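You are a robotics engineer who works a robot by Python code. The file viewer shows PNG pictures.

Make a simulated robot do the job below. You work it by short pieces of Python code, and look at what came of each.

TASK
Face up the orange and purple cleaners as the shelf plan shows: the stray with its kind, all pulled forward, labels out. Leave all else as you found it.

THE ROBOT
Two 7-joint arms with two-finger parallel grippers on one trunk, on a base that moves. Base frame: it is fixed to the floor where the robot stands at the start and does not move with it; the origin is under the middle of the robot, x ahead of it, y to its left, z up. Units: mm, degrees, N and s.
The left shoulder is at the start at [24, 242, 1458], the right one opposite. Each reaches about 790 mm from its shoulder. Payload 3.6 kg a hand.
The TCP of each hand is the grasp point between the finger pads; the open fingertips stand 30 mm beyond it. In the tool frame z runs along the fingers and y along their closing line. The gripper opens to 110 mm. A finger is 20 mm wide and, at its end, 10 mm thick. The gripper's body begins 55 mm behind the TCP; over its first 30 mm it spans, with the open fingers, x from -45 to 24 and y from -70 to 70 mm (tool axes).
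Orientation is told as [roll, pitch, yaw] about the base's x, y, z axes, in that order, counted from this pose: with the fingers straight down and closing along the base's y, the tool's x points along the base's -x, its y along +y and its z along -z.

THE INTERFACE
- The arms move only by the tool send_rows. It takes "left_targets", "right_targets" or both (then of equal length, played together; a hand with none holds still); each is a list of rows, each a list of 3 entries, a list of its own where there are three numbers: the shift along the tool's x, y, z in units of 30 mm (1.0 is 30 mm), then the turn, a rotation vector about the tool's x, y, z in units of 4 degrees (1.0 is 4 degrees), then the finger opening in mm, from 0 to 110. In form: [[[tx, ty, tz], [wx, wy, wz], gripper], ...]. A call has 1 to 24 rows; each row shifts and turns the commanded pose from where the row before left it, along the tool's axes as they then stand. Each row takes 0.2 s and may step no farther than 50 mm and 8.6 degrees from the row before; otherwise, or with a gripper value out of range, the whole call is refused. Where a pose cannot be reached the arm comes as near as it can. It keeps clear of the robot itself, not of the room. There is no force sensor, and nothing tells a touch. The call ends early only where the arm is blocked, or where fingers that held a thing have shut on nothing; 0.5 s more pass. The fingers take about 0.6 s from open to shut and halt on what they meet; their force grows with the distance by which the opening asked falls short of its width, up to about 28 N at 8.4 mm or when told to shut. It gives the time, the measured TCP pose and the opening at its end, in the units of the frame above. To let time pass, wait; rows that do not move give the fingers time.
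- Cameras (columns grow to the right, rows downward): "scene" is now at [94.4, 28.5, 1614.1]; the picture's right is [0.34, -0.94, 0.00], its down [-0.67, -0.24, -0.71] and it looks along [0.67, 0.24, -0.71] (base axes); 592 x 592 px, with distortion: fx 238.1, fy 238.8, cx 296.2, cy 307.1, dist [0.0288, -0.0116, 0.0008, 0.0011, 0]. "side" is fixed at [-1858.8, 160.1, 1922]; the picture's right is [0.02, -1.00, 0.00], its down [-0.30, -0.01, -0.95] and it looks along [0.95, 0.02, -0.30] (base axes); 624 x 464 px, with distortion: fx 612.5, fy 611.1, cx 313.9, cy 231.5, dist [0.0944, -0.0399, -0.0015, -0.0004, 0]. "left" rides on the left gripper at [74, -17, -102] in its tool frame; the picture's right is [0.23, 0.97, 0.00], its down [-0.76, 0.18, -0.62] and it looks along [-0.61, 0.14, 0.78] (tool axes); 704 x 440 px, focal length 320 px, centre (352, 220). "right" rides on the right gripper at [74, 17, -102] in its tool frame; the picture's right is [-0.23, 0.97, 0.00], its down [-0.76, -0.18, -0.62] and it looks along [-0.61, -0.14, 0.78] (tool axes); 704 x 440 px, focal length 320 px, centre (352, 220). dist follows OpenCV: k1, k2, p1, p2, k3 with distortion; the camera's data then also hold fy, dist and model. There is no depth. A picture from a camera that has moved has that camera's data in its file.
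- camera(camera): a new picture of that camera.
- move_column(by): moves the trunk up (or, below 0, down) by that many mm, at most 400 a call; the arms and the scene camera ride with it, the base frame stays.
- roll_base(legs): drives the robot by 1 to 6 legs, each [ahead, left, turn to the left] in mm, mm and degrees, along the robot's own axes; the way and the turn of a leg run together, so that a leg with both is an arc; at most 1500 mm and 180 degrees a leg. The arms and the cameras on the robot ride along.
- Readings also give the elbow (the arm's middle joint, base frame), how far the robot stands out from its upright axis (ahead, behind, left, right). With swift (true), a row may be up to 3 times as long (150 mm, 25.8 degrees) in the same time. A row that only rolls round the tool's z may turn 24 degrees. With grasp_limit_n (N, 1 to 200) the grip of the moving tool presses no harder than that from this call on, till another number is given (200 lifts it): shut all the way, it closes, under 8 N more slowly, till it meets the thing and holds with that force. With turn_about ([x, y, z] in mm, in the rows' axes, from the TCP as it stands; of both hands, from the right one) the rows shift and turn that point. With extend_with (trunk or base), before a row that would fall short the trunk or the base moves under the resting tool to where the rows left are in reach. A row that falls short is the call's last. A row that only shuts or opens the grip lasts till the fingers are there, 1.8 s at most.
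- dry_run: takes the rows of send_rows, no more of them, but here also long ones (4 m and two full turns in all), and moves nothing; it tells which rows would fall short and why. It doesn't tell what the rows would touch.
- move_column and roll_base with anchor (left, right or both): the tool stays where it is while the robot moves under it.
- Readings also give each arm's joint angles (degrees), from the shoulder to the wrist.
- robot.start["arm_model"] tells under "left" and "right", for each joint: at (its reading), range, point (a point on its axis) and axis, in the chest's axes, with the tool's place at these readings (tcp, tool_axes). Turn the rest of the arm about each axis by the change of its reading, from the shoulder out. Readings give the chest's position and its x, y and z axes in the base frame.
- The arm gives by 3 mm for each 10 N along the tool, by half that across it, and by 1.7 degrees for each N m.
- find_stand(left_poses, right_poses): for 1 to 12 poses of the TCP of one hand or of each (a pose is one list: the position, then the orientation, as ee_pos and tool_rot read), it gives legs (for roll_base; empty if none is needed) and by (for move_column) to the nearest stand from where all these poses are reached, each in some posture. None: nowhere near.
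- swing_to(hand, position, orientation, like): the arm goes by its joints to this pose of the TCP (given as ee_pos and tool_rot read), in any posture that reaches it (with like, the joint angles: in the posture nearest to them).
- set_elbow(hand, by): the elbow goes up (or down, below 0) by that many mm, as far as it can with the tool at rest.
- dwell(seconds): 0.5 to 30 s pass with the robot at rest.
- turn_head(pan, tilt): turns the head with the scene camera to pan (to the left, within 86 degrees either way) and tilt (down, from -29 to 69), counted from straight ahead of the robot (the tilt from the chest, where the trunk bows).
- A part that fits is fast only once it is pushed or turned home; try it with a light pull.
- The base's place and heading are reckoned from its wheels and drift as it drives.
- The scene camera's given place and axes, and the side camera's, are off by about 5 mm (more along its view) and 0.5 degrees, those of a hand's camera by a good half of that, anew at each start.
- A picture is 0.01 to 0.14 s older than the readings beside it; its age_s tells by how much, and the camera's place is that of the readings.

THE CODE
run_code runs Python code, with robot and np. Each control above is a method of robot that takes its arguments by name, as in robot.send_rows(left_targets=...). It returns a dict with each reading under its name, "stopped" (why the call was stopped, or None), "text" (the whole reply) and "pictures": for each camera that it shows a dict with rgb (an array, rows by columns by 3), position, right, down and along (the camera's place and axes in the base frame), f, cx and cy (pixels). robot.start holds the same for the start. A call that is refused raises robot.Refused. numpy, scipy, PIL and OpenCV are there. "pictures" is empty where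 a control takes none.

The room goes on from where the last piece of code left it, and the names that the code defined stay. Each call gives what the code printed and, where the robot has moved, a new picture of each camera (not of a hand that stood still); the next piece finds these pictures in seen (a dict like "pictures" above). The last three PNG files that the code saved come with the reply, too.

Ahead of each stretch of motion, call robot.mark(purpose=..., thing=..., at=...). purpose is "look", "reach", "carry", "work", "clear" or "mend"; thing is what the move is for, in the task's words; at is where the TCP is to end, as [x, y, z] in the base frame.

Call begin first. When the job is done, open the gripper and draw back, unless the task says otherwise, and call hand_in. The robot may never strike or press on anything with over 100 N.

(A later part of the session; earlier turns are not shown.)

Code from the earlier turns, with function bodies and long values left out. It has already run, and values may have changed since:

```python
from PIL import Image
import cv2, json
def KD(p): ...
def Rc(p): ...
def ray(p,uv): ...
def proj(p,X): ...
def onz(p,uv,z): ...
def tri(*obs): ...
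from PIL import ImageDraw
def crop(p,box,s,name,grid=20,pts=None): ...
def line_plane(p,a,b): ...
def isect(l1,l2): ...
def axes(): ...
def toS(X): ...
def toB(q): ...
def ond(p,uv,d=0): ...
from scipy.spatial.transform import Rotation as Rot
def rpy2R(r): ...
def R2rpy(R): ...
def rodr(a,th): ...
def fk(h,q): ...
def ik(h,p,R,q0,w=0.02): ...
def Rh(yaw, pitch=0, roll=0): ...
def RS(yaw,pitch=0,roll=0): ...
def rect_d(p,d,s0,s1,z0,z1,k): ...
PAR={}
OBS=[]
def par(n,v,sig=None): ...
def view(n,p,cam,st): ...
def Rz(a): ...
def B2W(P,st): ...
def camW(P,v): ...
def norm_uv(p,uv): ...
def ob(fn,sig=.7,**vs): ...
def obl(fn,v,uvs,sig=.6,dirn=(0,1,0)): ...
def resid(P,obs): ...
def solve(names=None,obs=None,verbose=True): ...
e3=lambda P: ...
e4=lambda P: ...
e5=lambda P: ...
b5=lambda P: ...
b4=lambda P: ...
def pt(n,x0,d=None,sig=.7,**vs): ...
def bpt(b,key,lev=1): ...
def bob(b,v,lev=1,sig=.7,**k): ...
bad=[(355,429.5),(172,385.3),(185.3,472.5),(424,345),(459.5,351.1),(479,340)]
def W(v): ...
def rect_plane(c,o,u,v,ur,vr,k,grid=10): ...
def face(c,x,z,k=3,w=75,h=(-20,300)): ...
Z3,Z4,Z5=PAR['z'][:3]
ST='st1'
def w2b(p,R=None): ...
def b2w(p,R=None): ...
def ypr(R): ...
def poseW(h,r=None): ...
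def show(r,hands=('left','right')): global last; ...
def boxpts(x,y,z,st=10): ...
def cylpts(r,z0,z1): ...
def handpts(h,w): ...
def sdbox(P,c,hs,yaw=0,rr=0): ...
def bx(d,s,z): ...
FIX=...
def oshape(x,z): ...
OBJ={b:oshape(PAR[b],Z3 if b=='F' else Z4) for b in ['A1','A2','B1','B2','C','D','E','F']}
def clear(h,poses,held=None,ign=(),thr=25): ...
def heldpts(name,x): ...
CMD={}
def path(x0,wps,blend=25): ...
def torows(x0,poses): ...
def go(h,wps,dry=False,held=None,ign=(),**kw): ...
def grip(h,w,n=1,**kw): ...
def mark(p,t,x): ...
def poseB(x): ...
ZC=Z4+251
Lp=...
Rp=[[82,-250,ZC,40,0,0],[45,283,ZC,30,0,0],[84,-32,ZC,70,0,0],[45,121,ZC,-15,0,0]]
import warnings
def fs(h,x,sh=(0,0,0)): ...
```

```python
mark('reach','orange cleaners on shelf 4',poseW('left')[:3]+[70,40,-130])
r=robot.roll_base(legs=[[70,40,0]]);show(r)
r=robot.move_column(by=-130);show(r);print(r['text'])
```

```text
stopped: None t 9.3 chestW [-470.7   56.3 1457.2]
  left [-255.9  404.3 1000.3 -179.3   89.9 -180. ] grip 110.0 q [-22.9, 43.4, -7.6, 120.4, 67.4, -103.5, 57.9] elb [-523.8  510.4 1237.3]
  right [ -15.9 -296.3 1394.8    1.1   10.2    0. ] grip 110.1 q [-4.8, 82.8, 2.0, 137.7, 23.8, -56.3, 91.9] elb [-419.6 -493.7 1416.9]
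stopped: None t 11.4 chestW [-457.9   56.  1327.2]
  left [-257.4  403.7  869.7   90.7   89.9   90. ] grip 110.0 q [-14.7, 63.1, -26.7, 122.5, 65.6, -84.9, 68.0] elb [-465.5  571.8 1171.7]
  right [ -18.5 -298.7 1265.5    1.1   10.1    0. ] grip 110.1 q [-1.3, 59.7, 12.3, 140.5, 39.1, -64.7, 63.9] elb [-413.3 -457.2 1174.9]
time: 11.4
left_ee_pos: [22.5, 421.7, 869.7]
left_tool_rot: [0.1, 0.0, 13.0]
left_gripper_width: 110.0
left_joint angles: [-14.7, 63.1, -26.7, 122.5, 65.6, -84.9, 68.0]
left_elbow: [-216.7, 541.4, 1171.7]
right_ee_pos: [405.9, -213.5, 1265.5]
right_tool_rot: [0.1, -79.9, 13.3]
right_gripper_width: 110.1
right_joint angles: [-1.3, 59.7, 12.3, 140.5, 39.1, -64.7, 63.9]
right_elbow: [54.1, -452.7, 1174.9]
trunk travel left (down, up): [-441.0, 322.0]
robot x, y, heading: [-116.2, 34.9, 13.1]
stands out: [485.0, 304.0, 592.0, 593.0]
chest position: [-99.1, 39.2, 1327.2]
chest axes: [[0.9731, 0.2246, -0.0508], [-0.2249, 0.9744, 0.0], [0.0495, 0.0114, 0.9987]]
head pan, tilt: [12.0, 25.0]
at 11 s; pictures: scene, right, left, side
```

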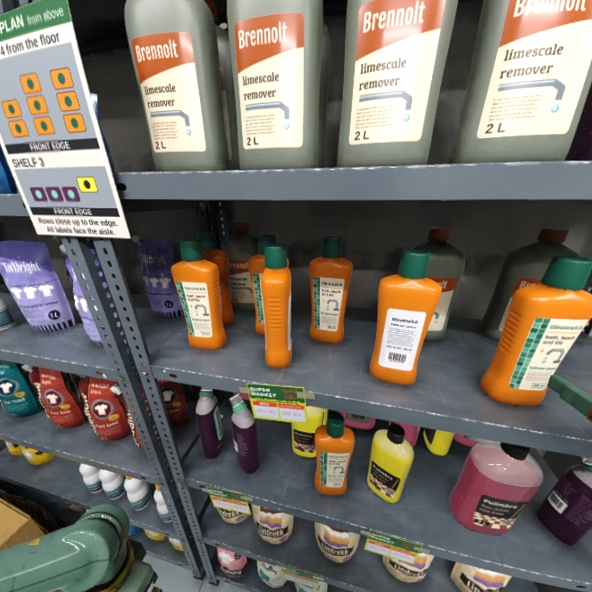

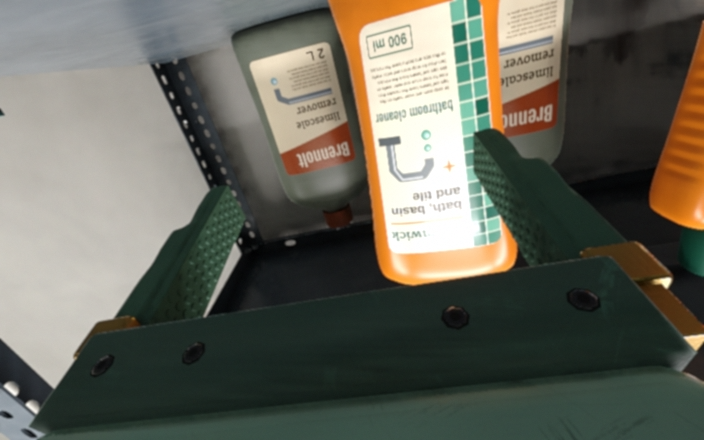

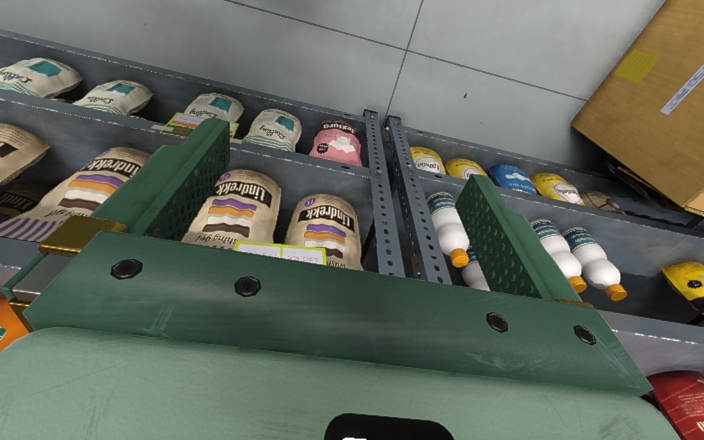

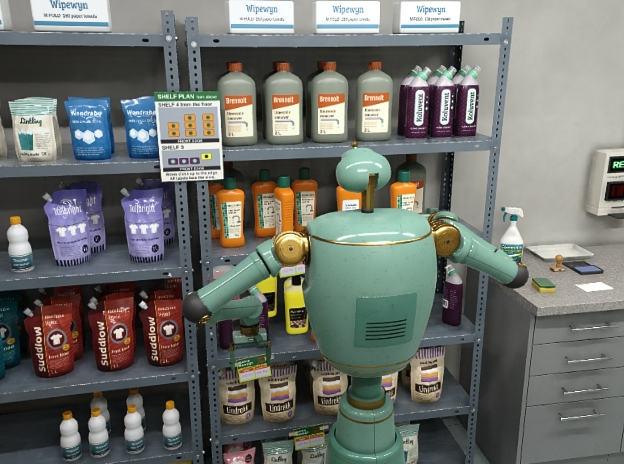

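```python
P2=dict(seen);par('st2',PAR['st1'],[8,8,.7]);ST='st2'
view('sc2',P2['scene'],'scene',ST);view('R2',P2['right'],'right',ST);view('sd2',P2['side'],'side','st0')
def lm(): return [PAR[n] for n in PAR if n[0]=='_']
crop(P2['scene'],(100,160,370,440),5,'a.png',pts=proj(W('sc2'),lm()))
crop(P2['scene'],(340,150,592,470),4.5,'b.png',pts=proj(W('sc2'),lm()))
crop(P2['scene'],(160,370,592,592),3.7,'c.png',pts=proj(W('sc2'),lm()))
```

```text
at 11 s; pictures: a.png, b.png, c.png
```

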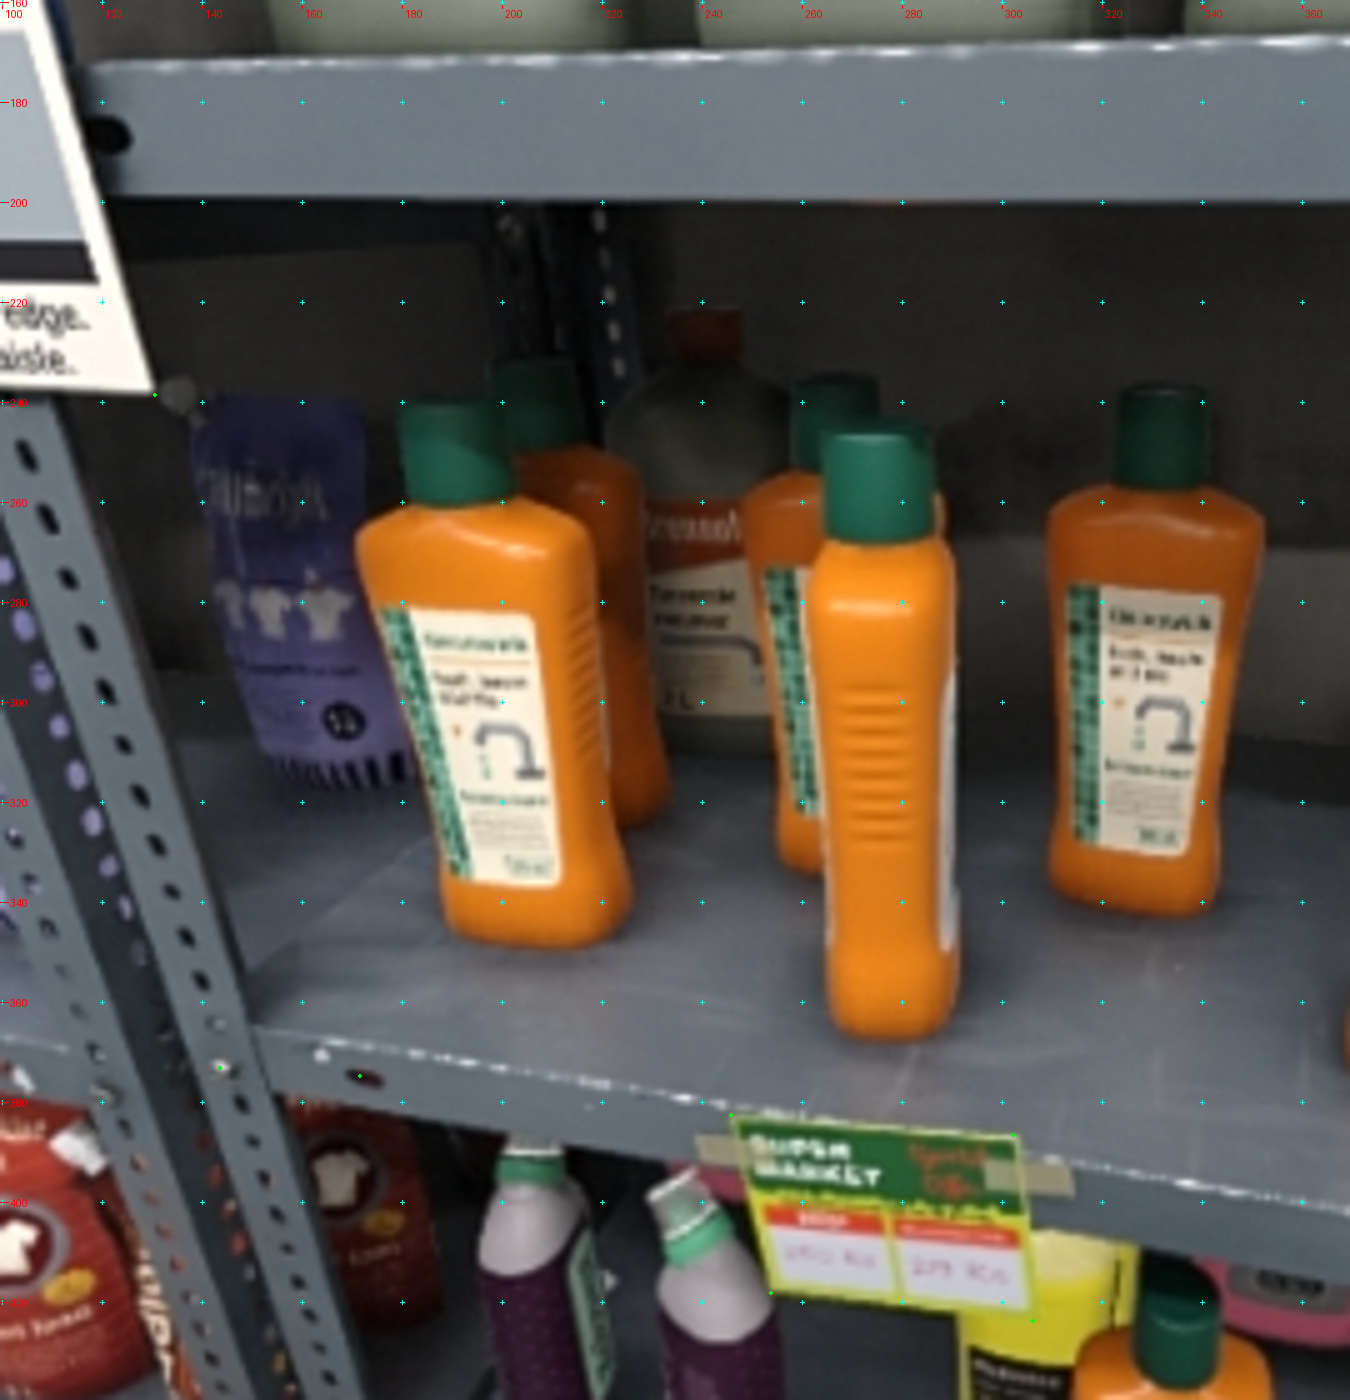

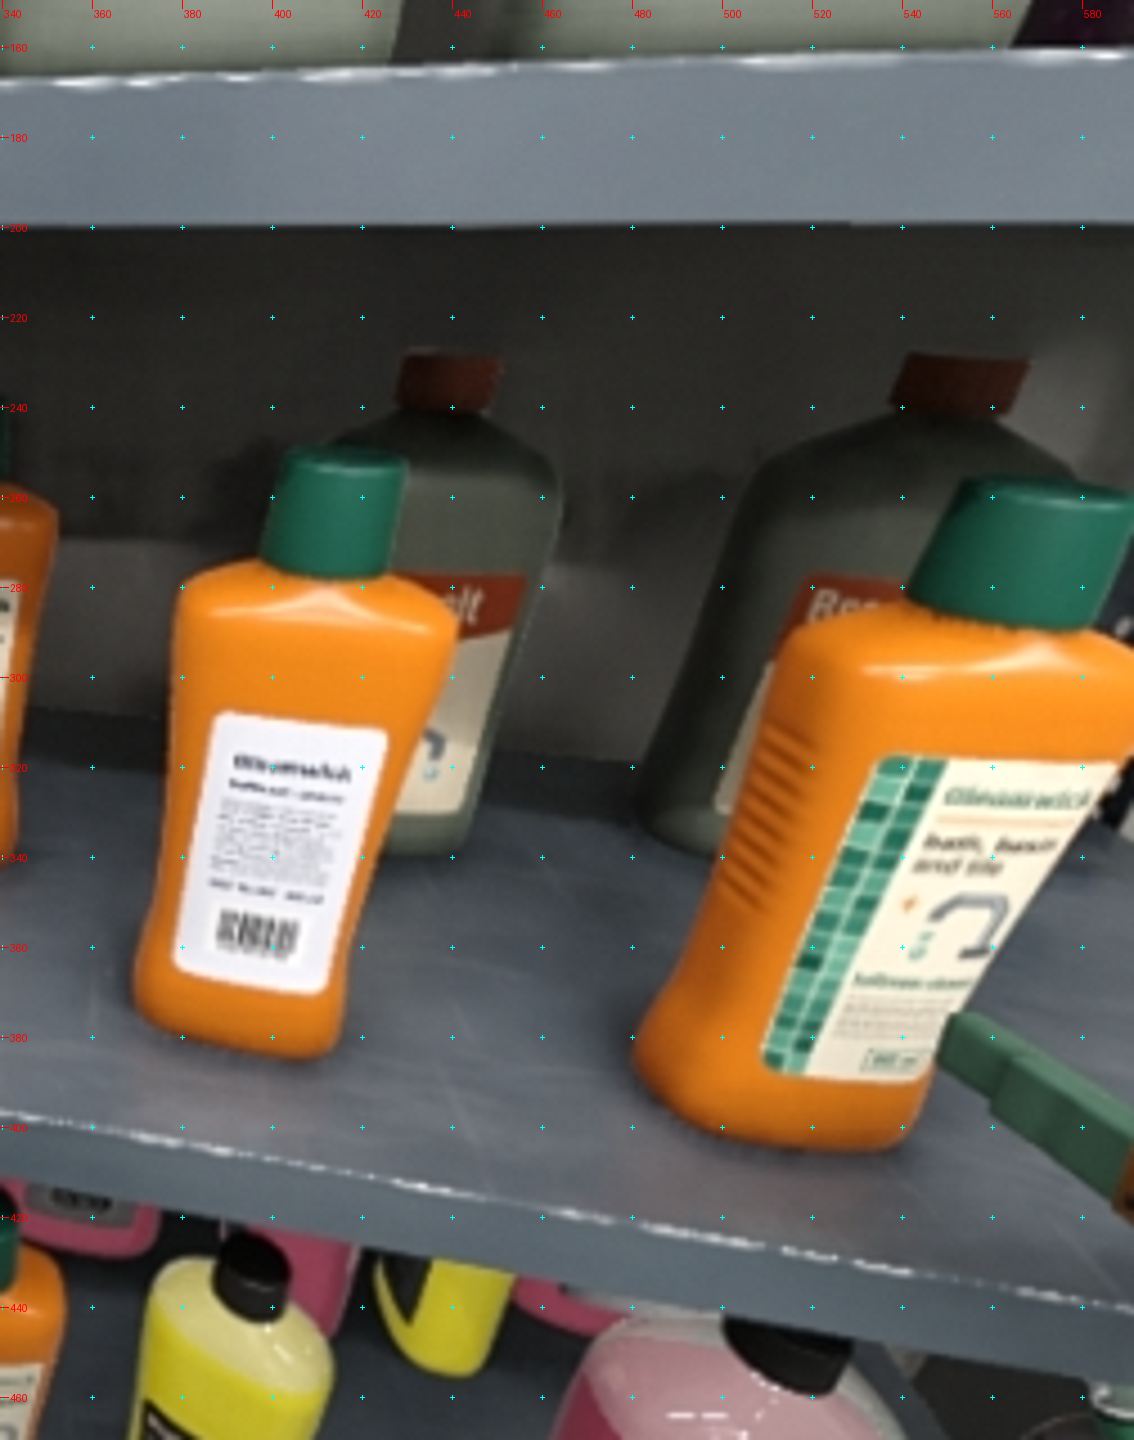

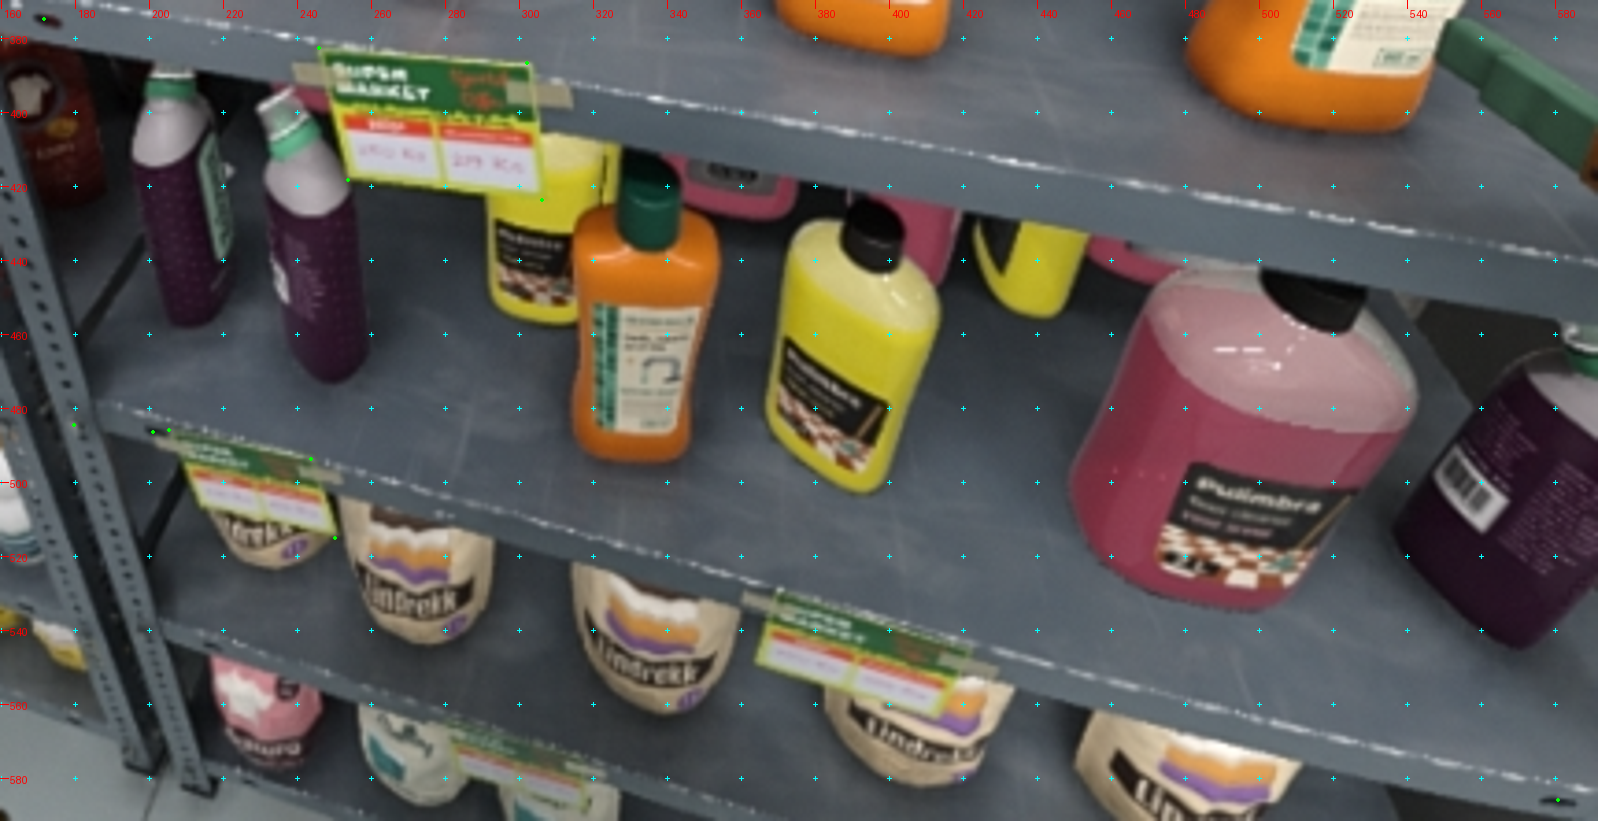

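```python
def pob(v,**k):
    for n,uv in k.items(): ob(lambda P,n=n:P['_'+n],.7,**{v:uv})
pob('sc2',slot4L=(172.3,375),bolt4L=(144,373),t4TL=(245.7,382.5),t4TR=(302.5,386.5),t4BL=(254,418),t4BR=(306,422),plBR=(130.7,238),slot3R=(581,586),slot3L=(201.5,486.5),t3TR=(244,493.5))
obl(e4,'sc2',[(174,369),(236,379),(337,396.3),(431,413),(507,426.3),(574,438)]);obl(e5,'sc2',[(146,172.3),(270,169.5),(450,164.3),(576,161.8)]);obl(b5,'sc2',[(140,199),(320,199.5),(560,199.2)]);obl(e3,'sc2',[(191,479.5),(270,502),(330,519),(440,549.5),(510,567)])
bob('A1','sc2',cap=(190,239.5),TL=(175.3,281),TR=(206,282.3),BR=(212,337),BL=(189.7,335.3))
bob('A2','sc2',cap=(206,231.7));bob('B1','sc2',cap=(274.8,245));bob('B2','sc2',cap=(266.3,235),TL=(252,273),BL=(259.3,322.3))
bob('C','sc2',cap=(332,237.3),TL=(313,276.3),TR=(344.3,278.5),BR=(336.7,331),BL=(314,328))
bob('D','sc2',cap=(416,251.3),tl=(387,307),tr=(426,311.5),br=(411.7,371),bl=(377.5,365))
bob('E','sc2',cap=(573,258.3),TL=(535,317),TR=(589,319),BR=(544.3,390.3),BL=(507.5,387.7))
bob('F','sc2',0,cap=(335,418.3),TL=(320,451.7),TR=(350,452.7),BR=(342.3,487),BL=(320.3,485.5))
bob('E','R2',sig=2.5,TR=(391,254),TL=(503,244),BR=(358,26))
solve();Z3,Z4,Z5=PAR['z'][:3];ZC=Z4+251
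OBJ={b:oshape(PAR[b],Z3 if b=='F' else Z4) for b in ['A1','A2','B1','B2','C','D','E','F']}
p,R=b2w(last['left_ee_pos'],rpy2R(last['left_tool_rot']))
CMD['left']=np.r_[p,R2rpy(R)[2],90,0,110];CMD['right']=np.r_[poseW('right'),110];print(CMD)
def back(x,L,dz=0):
    x=np.array(x,float);x[:3]-=L*Rh(x[3],0)[:,2];x[2]+=dz;return x
def wp(x,v,g=None):
    x=list(x[:7])
    if g is not None:x[6]=g
    return x+[v]
gC=np.array([*PAR['C'][:2],ZC,8,0,0,70])
wps=[[-170,330,1100,4,50,0,90,45],[-90,170,1350,8,5,0,70,45],wp(back(gC,240),45),wp(back(gC,90),35)]
go('left',wps,dry=True)
```

```text
cam_scene [0.24, -0.3, -0.08, 0.0, 6.37, -11.63] +- [0.1 0.1 0.1 2.  1.7 1.2]
cam_side [-0.16, 0.16, 0.16, 0.76, -0.97, 0.49] +- [0.1 0.1 0.1 3.8 3.8 4.7]
cam_left [0.04, -0.1, 0.13, -0.14, -0.47, -1.24] +- [0.2 0.2 0.2 2.  1.7 2.7]
cam_right [0.42, 0.11, 0.21, -1.55, -3.76, 2.28] +- [0.3 0.2 0.1 1.9 2.2 1.3]
st0 [1.03, -0.0, 0.31] +- [1.  0.1 0.1]
st1 [1.2, 2.54, 0.86] +- [1.2 0.6 0.2]
z [735.74, 1158.84, 1548.64, 38.74] +- [2.4 1.7 1.5 0.4]
om [269.34, 34.23, 26.85, 38.84, 181.68, 31.57, 42.7, 174.11] +- [1.1 0.4 0.8 1.1 1.1 0.5 2.2 1.5]
A1 [111.14, 424.49, 4.74] +- [1.4 2.4 1.3]
A2 [233.59, 460.58, 0.41] +- [2.6 2.9 2.8]
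B1 [96.84, 224.72, -77.77] +- [2.  2.3 2.1]
B2 [214.85, 282.61, 9.91] +- [3.  2.7 4. ]
C [211.67, 122.1, -0.73] +- [1.7 2.2 1.6]
D [83.99, -31.34, 176.73] +- [2.2 2.  1.2]
E [82.83, -248.59, 8.31] +- [1.4 2.  1.1]
F [81.38, 76.42, 9.31] +- [1.2 2.1 1. ]
st2 [1.16, 2.86, 0.95] +- [1.1 0.6 0.2]
  big sd (225, 357) [2.]
  big R1 (406, 42) [ 6.  -2.5]
  big sc0 (297, 409.5) [ 1.9 -1.1]
  big sc2 (212, 337) [2.2 0. ]
  big sc2 (535, 317) [3.7 0.4]
  big sc2 (589, 319) [-2.3  0.2]
  big sc2 (544.3, 390.3) [2.5 0.1]
  big sc2 (350, 452.7) [-2.6  0.2]
  big R2 (358, 26) [-8.   0.3]
rms 0.9523835291229649
{'right': array([ -18.7, -298.4, 1265.5,    1.1,   10.1,    0. ,  110. ]), 'left': array([-258. ,  403.9,  869.7,    0.7,   90. ,    0. ,  110. ])}
  clearance {('body', 'D'): (15.6, 20), ('body', 'B1'): (20.4, 20)}
  rows 21 left hand would fall short: row 4, 5, 6, 7, 8, 9, 10, 11 (row 4: joint 4 at its end (1 is at the shoulder); short by 29.0 mm and 5.0 degrees; another posture of the arm reaches the last pose; with extend_with the robot looks for a place from which the rows are in reach)
at 11 s; pictures: scene, side
```

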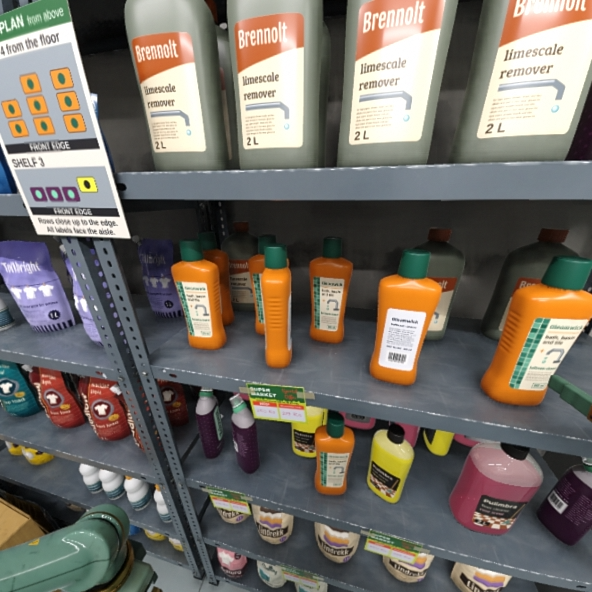

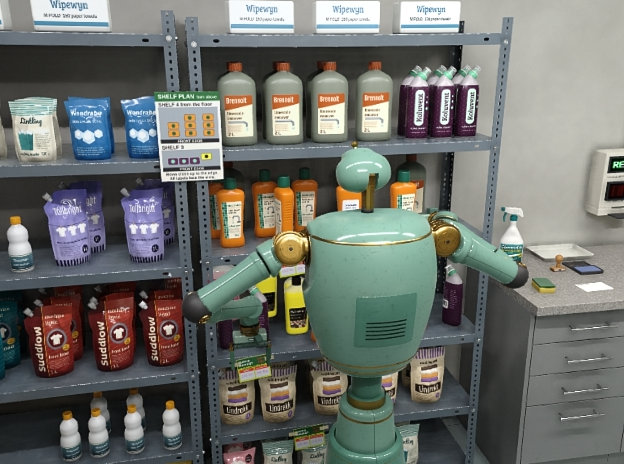

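```python
gC=np.array([*PAR['C'][:2],ZC,7,0,0,70])
wps=[[-110,300,960,4,45,0,90,47],[-62,190,1150,5,12,0,70,47],[-50,100,1375,7,0,0,70,47],wp(back(gC,215),40),wp(back(gC,90),35)]
go('left',wps,dry=True)
```

```text
clearance {('fing', 'tag'): (22.7, 11), ('body', 'D'): (17.7, 22), ('body', 'B1'): (18.1, 22)}
  rows 23 every row is in reach
at 11 s; pictures: scene, side
```

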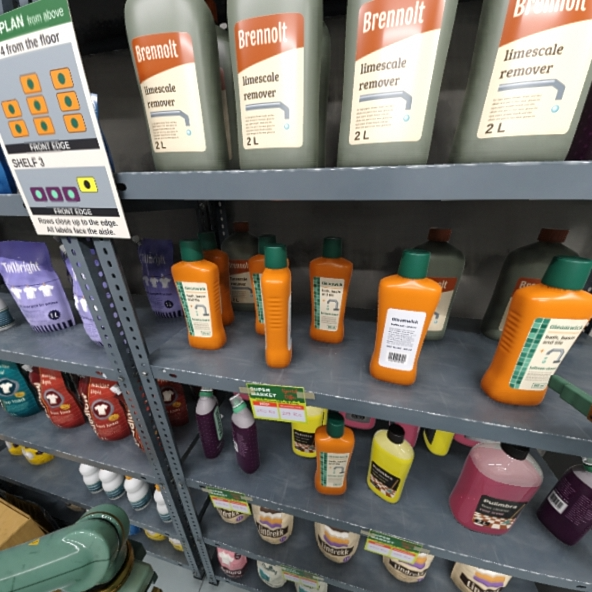

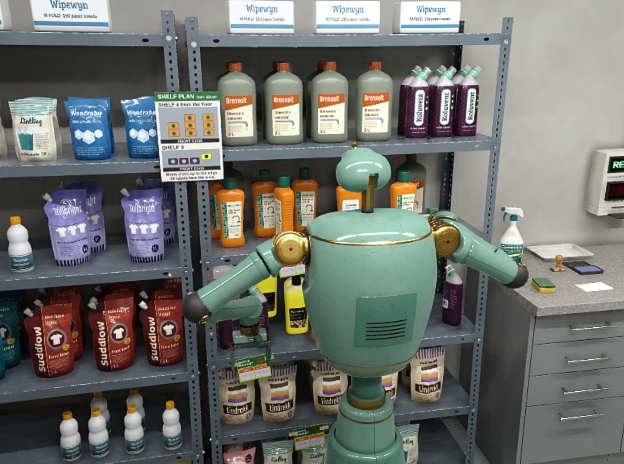

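```python
wps=[[-115,300,960,4,45,0,90,47],[-70,190,1150,5,12,0,70,47],[-50,100,1375,7,0,0,70,47],wp(back(gC,215),40),wp(back(gC,150),30)]
mark('reach','orange cleaner, rear of right row',gC)
go('left',wps)
```

```text
stopped: None t 15.9 chestW [-458.4   56.3 1326.7]
  left [  62.9  105.2 1409.8    6.9    0.     0.2] grip 68.8 q [57.9, -9.1, -36.5, 110.2, 2.2, -107.2, 64.3] elb [-175.6  233.8 1172.4]
  err [ 0.1  1.4 -0.  -0.1  0.   0.2]
at 16 s; pictures: scene, left, side
```

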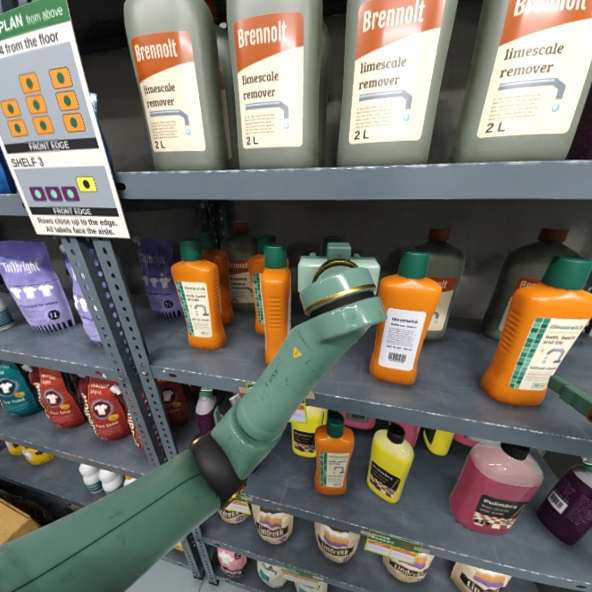

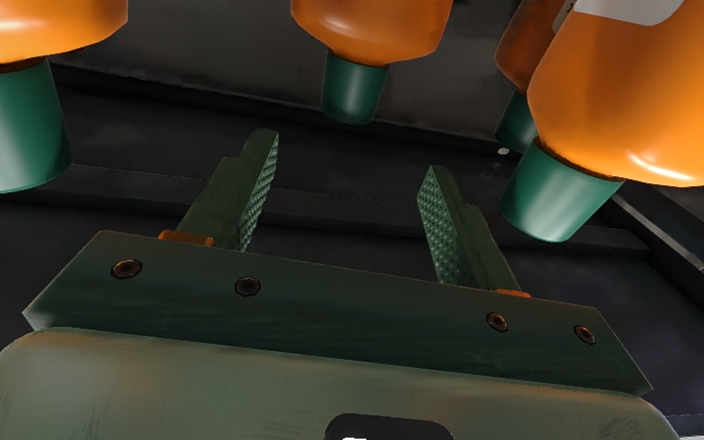

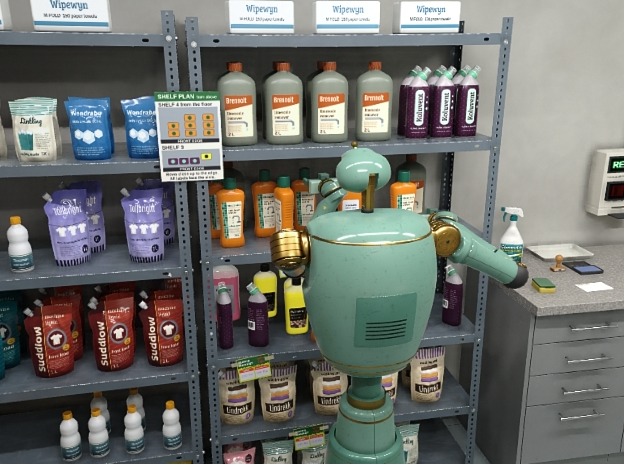

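```python
def cur(cam): return camW(PAR,(seen[cam],cam,'st0' if cam=='side' else ST))
def ring(x,z,a,b,n=2,k=48):
    t=np.linspace(0,2*np.pi,k,endpoint=False);c,s=np.cos(t),np.sin(t)
    return np.c_[a*np.sign(c)*np.abs(c)**(2/n),b*np.sign(s)*np.abs(s)**(2/n),0*t]@Rz(x[2]).T+[x[0],x[1],z]
def owire(x,z):
    lab=np.array([[-27,36,182],[-27,-36,182],[-27,33,39],[-27,-33,39]])@Rz(x[2]).T+[x[0],x[1],z]
    return np.vstack([ring(x,z+268,21,21,k=24),ring(x,z+229,23,23,k=24),ring(x,z+208,30,51.5,4),ring(x,z+4,28,44,4),lab])
def over(cam,items,name,box=None,s=2,extra=None):
    c=cur(cam) if isinstance(cam,str) else cam
    X=np.vstack(items);X=X[(X-c['position'])@c['along']>20]
    crop(c,box or (0,0,c['rgb'].shape[1],c['rgb'].shape[0]),s,name,pts=proj(c,X))
over('left',[owire(PAR[b],Z4) for b in('C','B1','B2','D')],'a.png',(0,0,704,300),2.2)
```

```text
at 16 s; pictures: a.png
```

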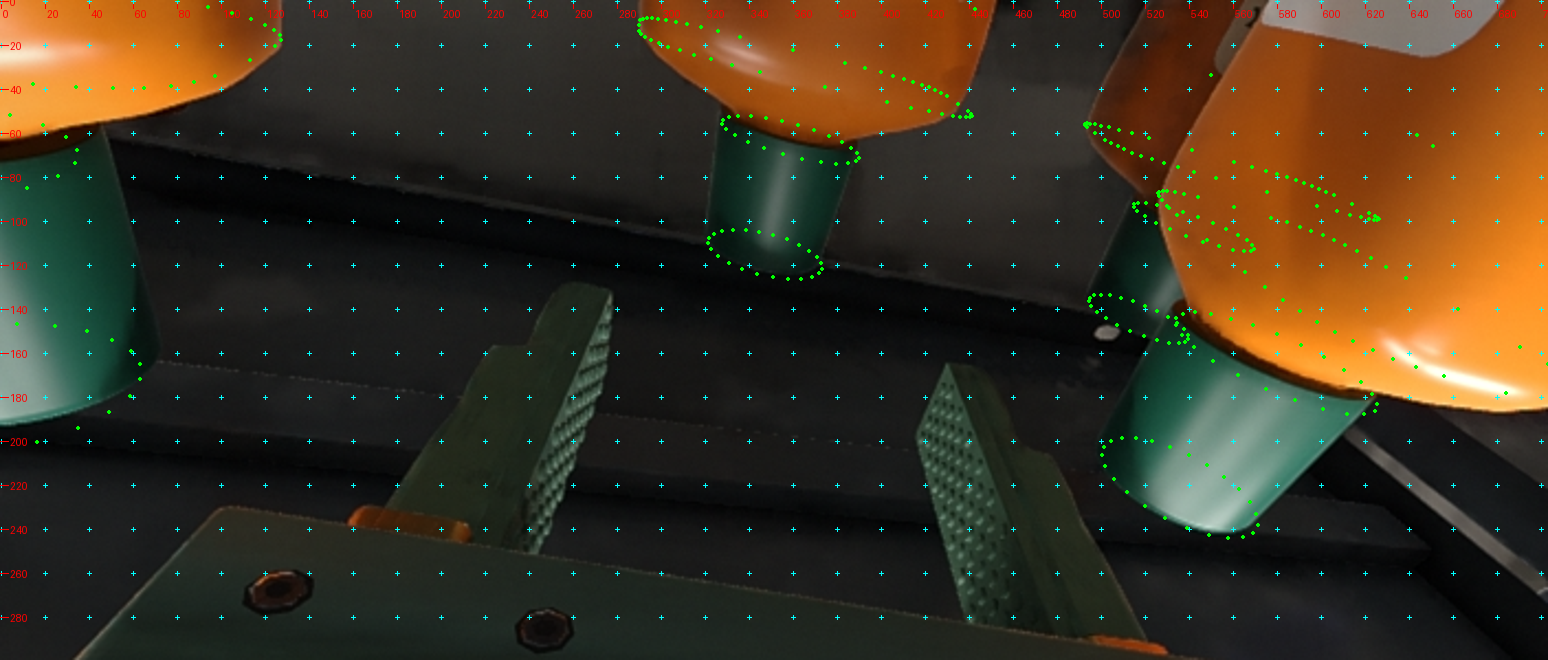

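```python
ZC=1407.5
gC=np.array([212,121.5,ZC,7,0,0,70])
go('left',[wp(back(gC,40),32),wp(gC,18)])
grip('left',0)
```

```text
stopped: None t 17.9 chestW [-458.4   56.4 1326.6]
  left [ 213.5  120.9 1407.7    6.7    0.     0. ] grip 68.8 q [72.7, -3.1, -37.7, 74.7, 0.2, -77.3, 67.4] elb [-140.8  268.6 1240.7]
  err [ 1.5 -0.6  0.2 -0.3  0.   0. ]
stopped: None t 19.4 chestW [-458.2   56.6 1326.6]
  left [ 213.6  121.2 1407.9    6.8   -0.     0. ] grip 45.4 q [72.7, -3.2, -37.6, 74.6, 0.1, -77.4, 67.4] elb [-142.3  265.5 1240.7]
at 19 s; pictures: scene, left, side
```

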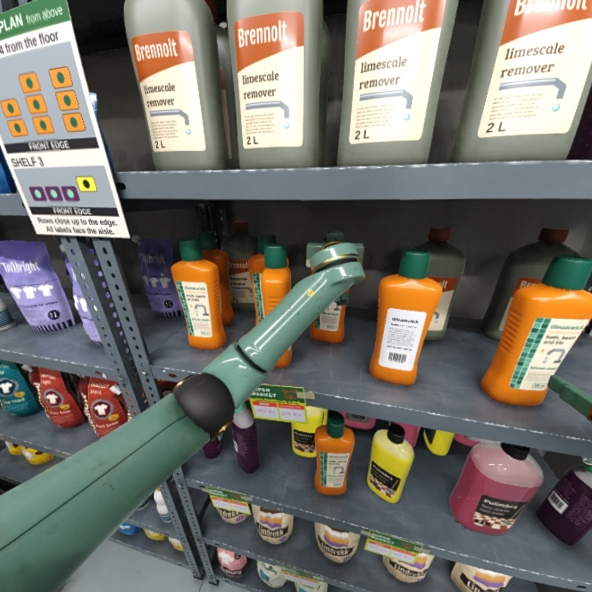

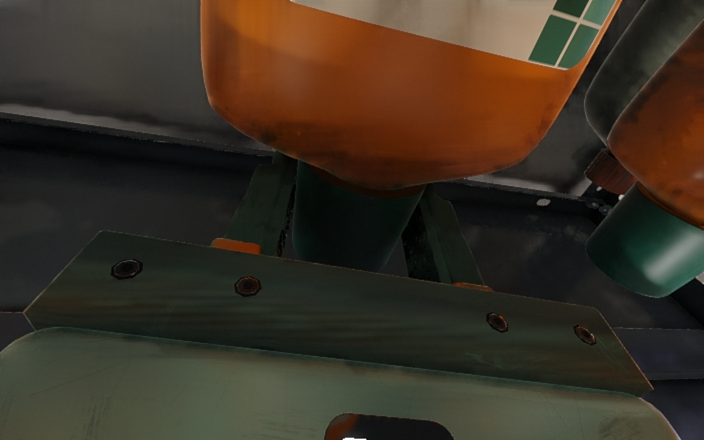

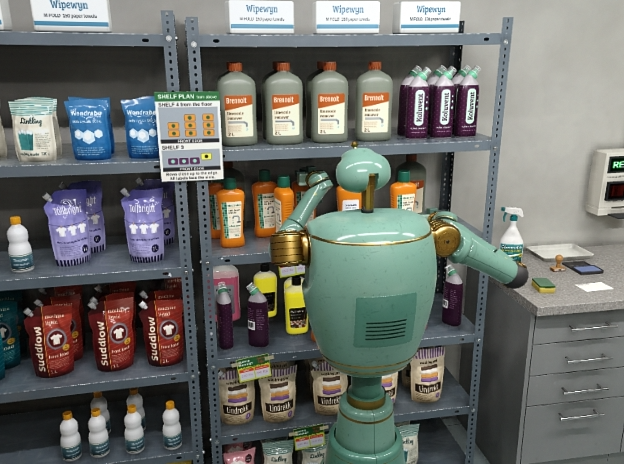

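```python
RD=[44,111,178];RSs=[428,283,121]
def up(x,dz):
    x=np.array(x,float);x[2]+=dz;return x
Lh=seen['left']
pC=np.array([RD[2],RSs[2],ZC-.5,7.5,0,0,0])
mark('carry','orange cleaner, rear of right row',pC)
go('left',[wp(up(CMD['left'],10),10),wp(up(pC,10),16),wp(pC,7)])
```

```text
stopped: None t 21.1 chestW [-455.8   56.7 1327.9]
  left [ 180.6  120.3 1409.4    7.5   -0.     0.1] grip 44.8 q [69.0, -3.1, -37.0, 84.4, 1.5, -85.6, 67.5] elb [-146.5  268.  1223.7]
  err [ 2.6 -0.7  2.4 -0.  -0.   0.1]
at 21 s; pictures: scene, left, side
```

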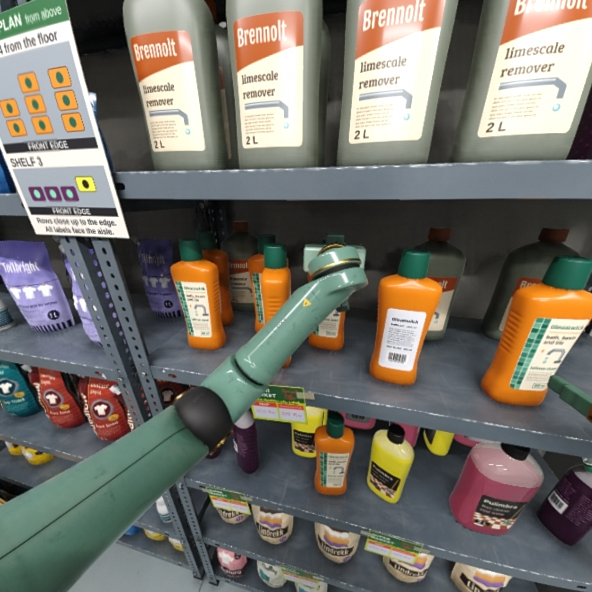

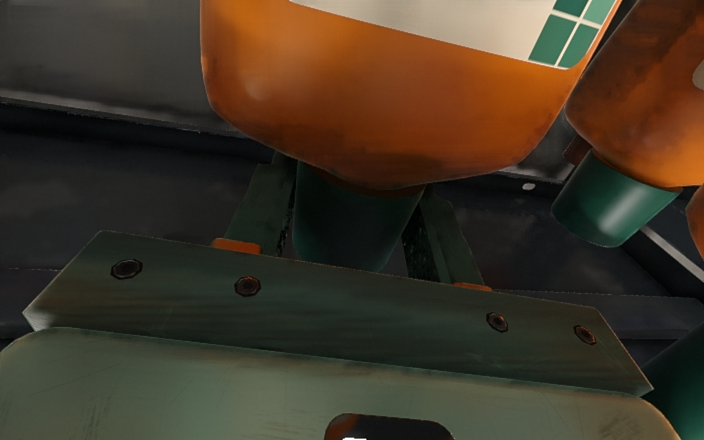

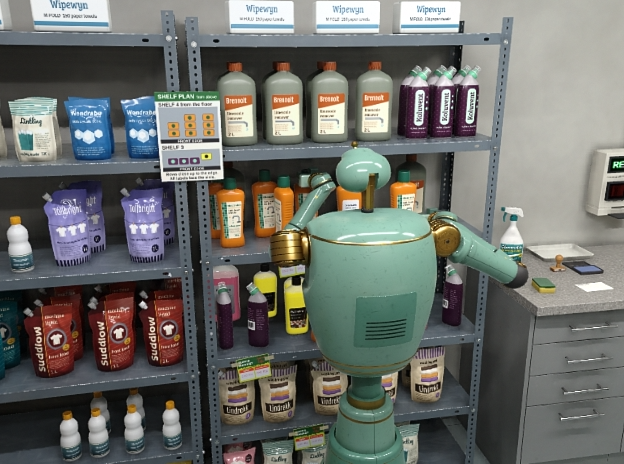

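```python
over('scene',[owire([RD[2],RSs[2],0],Z4)],'a.png',(260,210,420,400),5)
over('left',[owire([RD[2],RSs[2],0],Z4)],'b.png',(150,0,704,300),2)
```

```text
at 21 s; pictures: a.png, b.png
```

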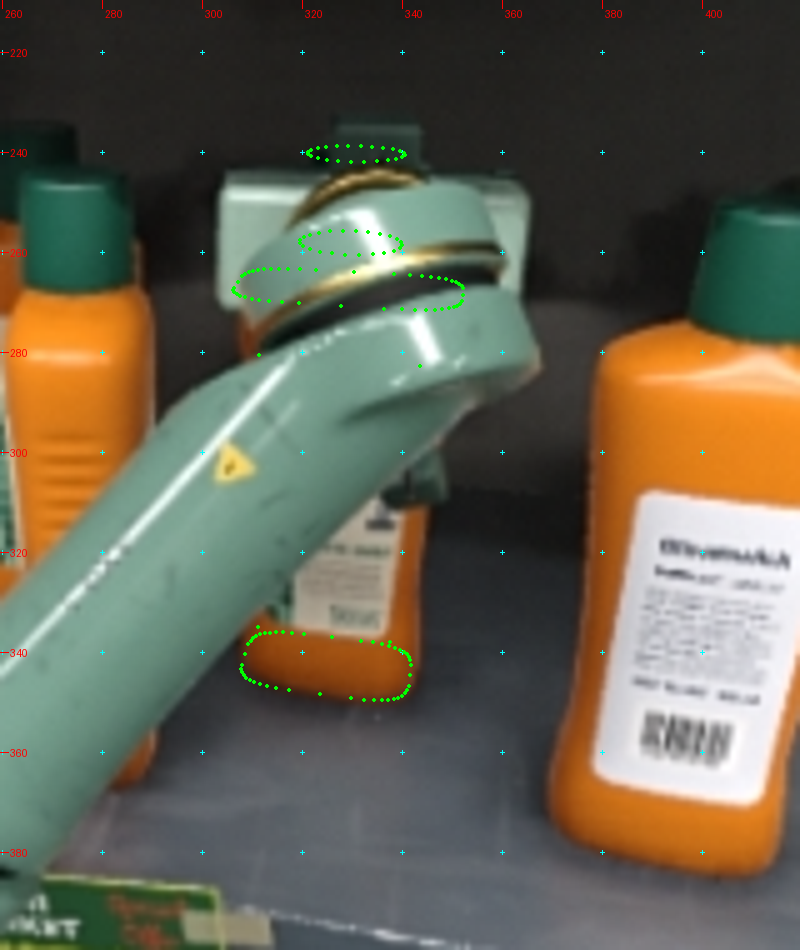

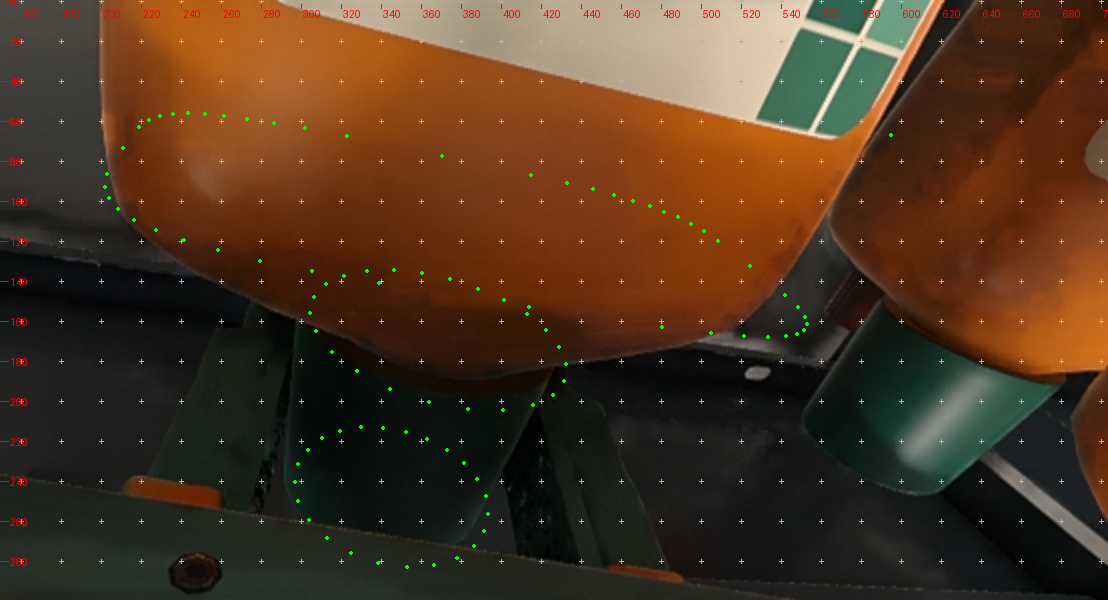

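```python
def handpts(h,w):
    sg=-1 if h=='left' else 1;w=w if w>5 else HW
    f=np.vstack([boxpts((-10,10),(w/2,w/2+10),(5,30),5),boxpts((-11,11),(w/2,w/2+16),(-55,8),6)])
    return dict(fing=np.vstack([f,f*[1,-1,1]]),body=np.vstack([boxpts((-25,25),(-68,68),(-112,-55)),boxpts((-45,0),(-16,16),(-112,-55)),cylpts(40,-150,-112),cylpts(48,-230,-150)]),cam=boxpts((30,100),(sg*17-24,sg*17+24),(-140,-88)))
HW=45
OBJ['C']=oshape([179,121,0],Z4)
gB1=np.array([96.5,224,ZC,-55,0,0,70])
w1=[[45,104,ZC,7,0,0,70,40],[15,170,ZC,-18,0,0,70,40],[25,255,ZC,-45,0,0,70,40],wp(back(gB1,65),35),wp(gB1,20)]
pB1=np.array([RD[1],RSs[2],ZC-2,23,0,0,0])
w2=[wp(up(gB1,12),12,0),[72,185,ZC+12,-28,0,0,0,32],[72,130,ZC+12,14,0,0,0,32],[88,121,ZC+10,23,0,0,0,28],wp(up(pB1,9),16),wp(pB1,7)]
sv=CMD['left'].copy();CMD['left'][6]=70
clear('left',path(CMD['left'],w1))
g=gB1.copy();g[6]=0
clear('left',path(g,w2),heldpts('B1',g),('B1',))
go('left',w1+w2+[wp(back(pB1,90),30,70)],dry=True,ign=list(OBJ));CMD['left']=sv
```

```text
clearance {('fing', 'C'): (11.8, 0), ('body', 'B1'): (14.1, 0), ('body', 'D'): (19.2, 0), ('fing', 'B1'): (6.6, 8), ('body', 'plan'): (10.7, 13), ('body', 'A1'): (15.5, 13)}
  clearance {('body', 'plan'): (17.4, 0), ('body', 'A1'): (24.0, 0), ('held', 's4'): (-0.8, 15), ('held', 'tag'): (21.1, 5), ('body', 'D'): (10.0, 15), ('fing', 'C'): (9.6, 14), ('held', 'C'): (7.5, 14)}
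  clearance {('body', 'plan'): (10.7, 13)}
  rows 34 every row is in reach
at 21 s; pictures: scene, side
```

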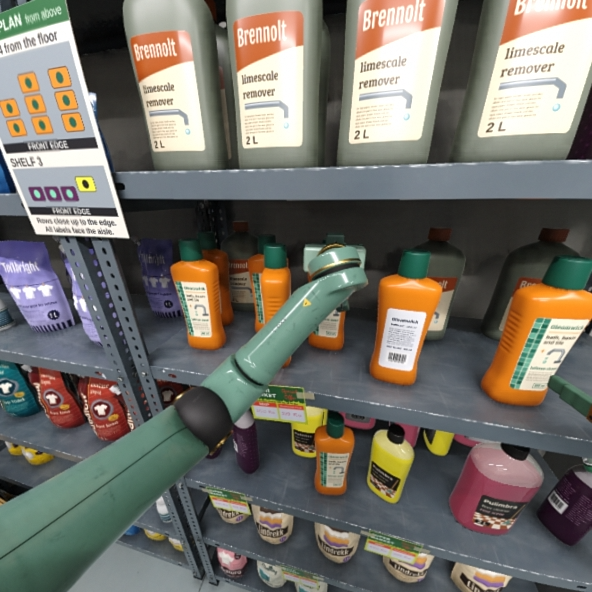

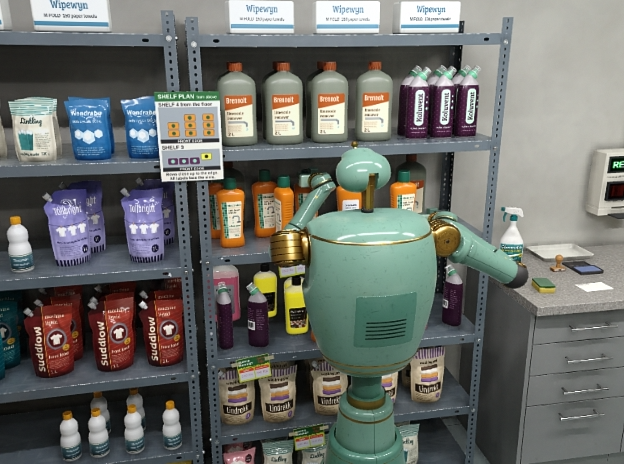

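```python
def release(h,w=68,dz=0):
    x=up(CMD[h],dz);x[6]=w
    rows=torows(CMD[h],[x,x])
    r=robot.send_rows(**{h+'_targets':rows if dz else rows[:1]});CMD[h]=x;show(r,(h,))
gB1=np.array([96,224,ZC,-53,0,0,70])
w1=[[40,104,ZC,7,0,0,70,38],[5,170,ZC,-18,0,0,70,40],[14,250,ZC,-42,0,0,70,40],wp(back(gB1,60),32),wp(gB1,18)]
x=CMD['left'].copy();x[6]=70;clear('left',path(x,w1))
mark('clear','orange cleaner, rear of right row',w1[0])
release('left',70,-2)
mark('reach','orange cleaner standing sideways',gB1)
go('left',w1)
```

```text
clearance {('fing', 'C'): (11.8, 0), ('body', 'B1'): (13.9, 16), ('body', 'D'): (19.2, 0), ('fing', 'B1'): (10.9, 15), ('body', 'plan'): (18.2, 14), ('body', 'A1'): (19.9, 13)}
stopped: None t 22.4 chestW [-457.6   55.4 1327.4]
  left [ 179.7  121.6 1405.9    7.7    0.1    0.2] grip 70.1 q [68.5, -2.9, -37.0, 84.6, 1.2, -85.4, 67.5] elb [-147.8  267.8 1217.6]
stopped: None t 26.2 chestW [-457.7   55.5 1327.8]
  left [  97.5  224.3 1407.6  -53.1    0.1    0.1] grip 70.1 q [56.6, 15.4, -1.4, 97.5, 96.0, -83.5, 1.3] elb [-182.1  385.3 1172.7]
  err [ 1.5  0.3  0.1 -0.1  0.1  0.1]
at 26 s; pictures: scene, left, side
```

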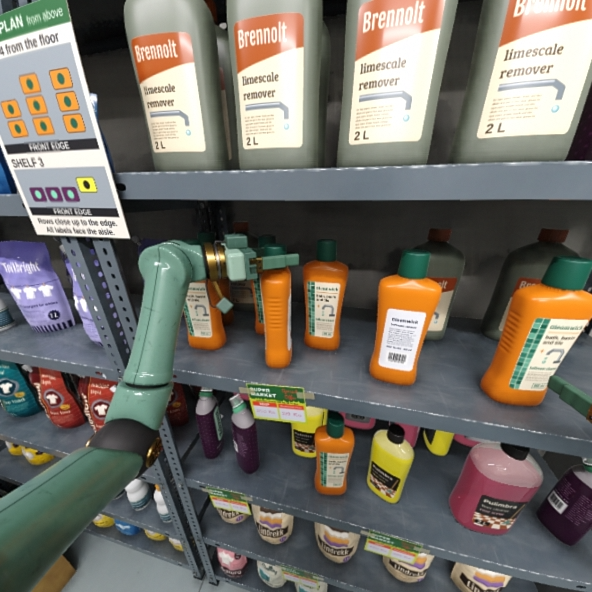

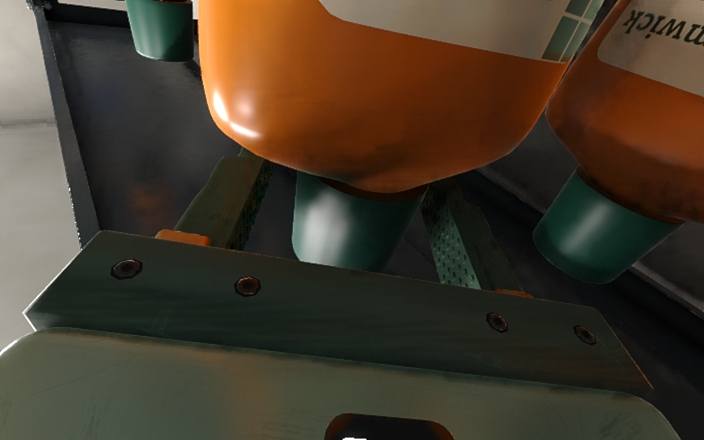

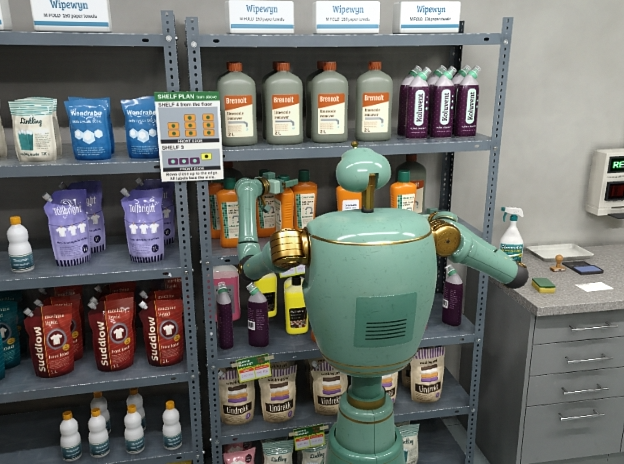

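```python
w=grip('left',0);assert 40<w<49
pB1=np.array([RD[1]-1,RSs[2],ZC-2,25,0,0,0])
w2=[wp(up(gB1,11),12,0),[72,185,ZC+11,-27,0,0,0,32],[72,130,ZC+11,15,0,0,0,32],[88,121,ZC+10,25,0,0,0,28],wp(up(pB1,9),16),wp(pB1,7)]
mark('carry','orange cleaner to middle of right row',pB1)
go('left',w2)
```

```text
stopped: None t 27.2 chestW [-457.6   55.7 1327.9]
  left [  97.1  224.3 1407.3  -52.9    0.1    0. ] grip 46.0 q [56.4, 15.4, -1.4, 97.7, 95.9, -83.5, 1.5] elb [-181.7  381.4 1172.1]
stopped: None t 30.9 chestW [-457.6   55.6 1327.6]
  left [ 111.7  120.2 1408.4   24.8   -0.4   -0.2] grip 46.0 q [63.2, -13.6, -35.9, 90.2, -13.5, -107.2, 73.7] elb [-167.3  208.2 1196.2]
  err [ 1.7 -0.8  2.9 -0.2 -0.4 -0.2]
at 31 s; pictures: scene, left, side
```

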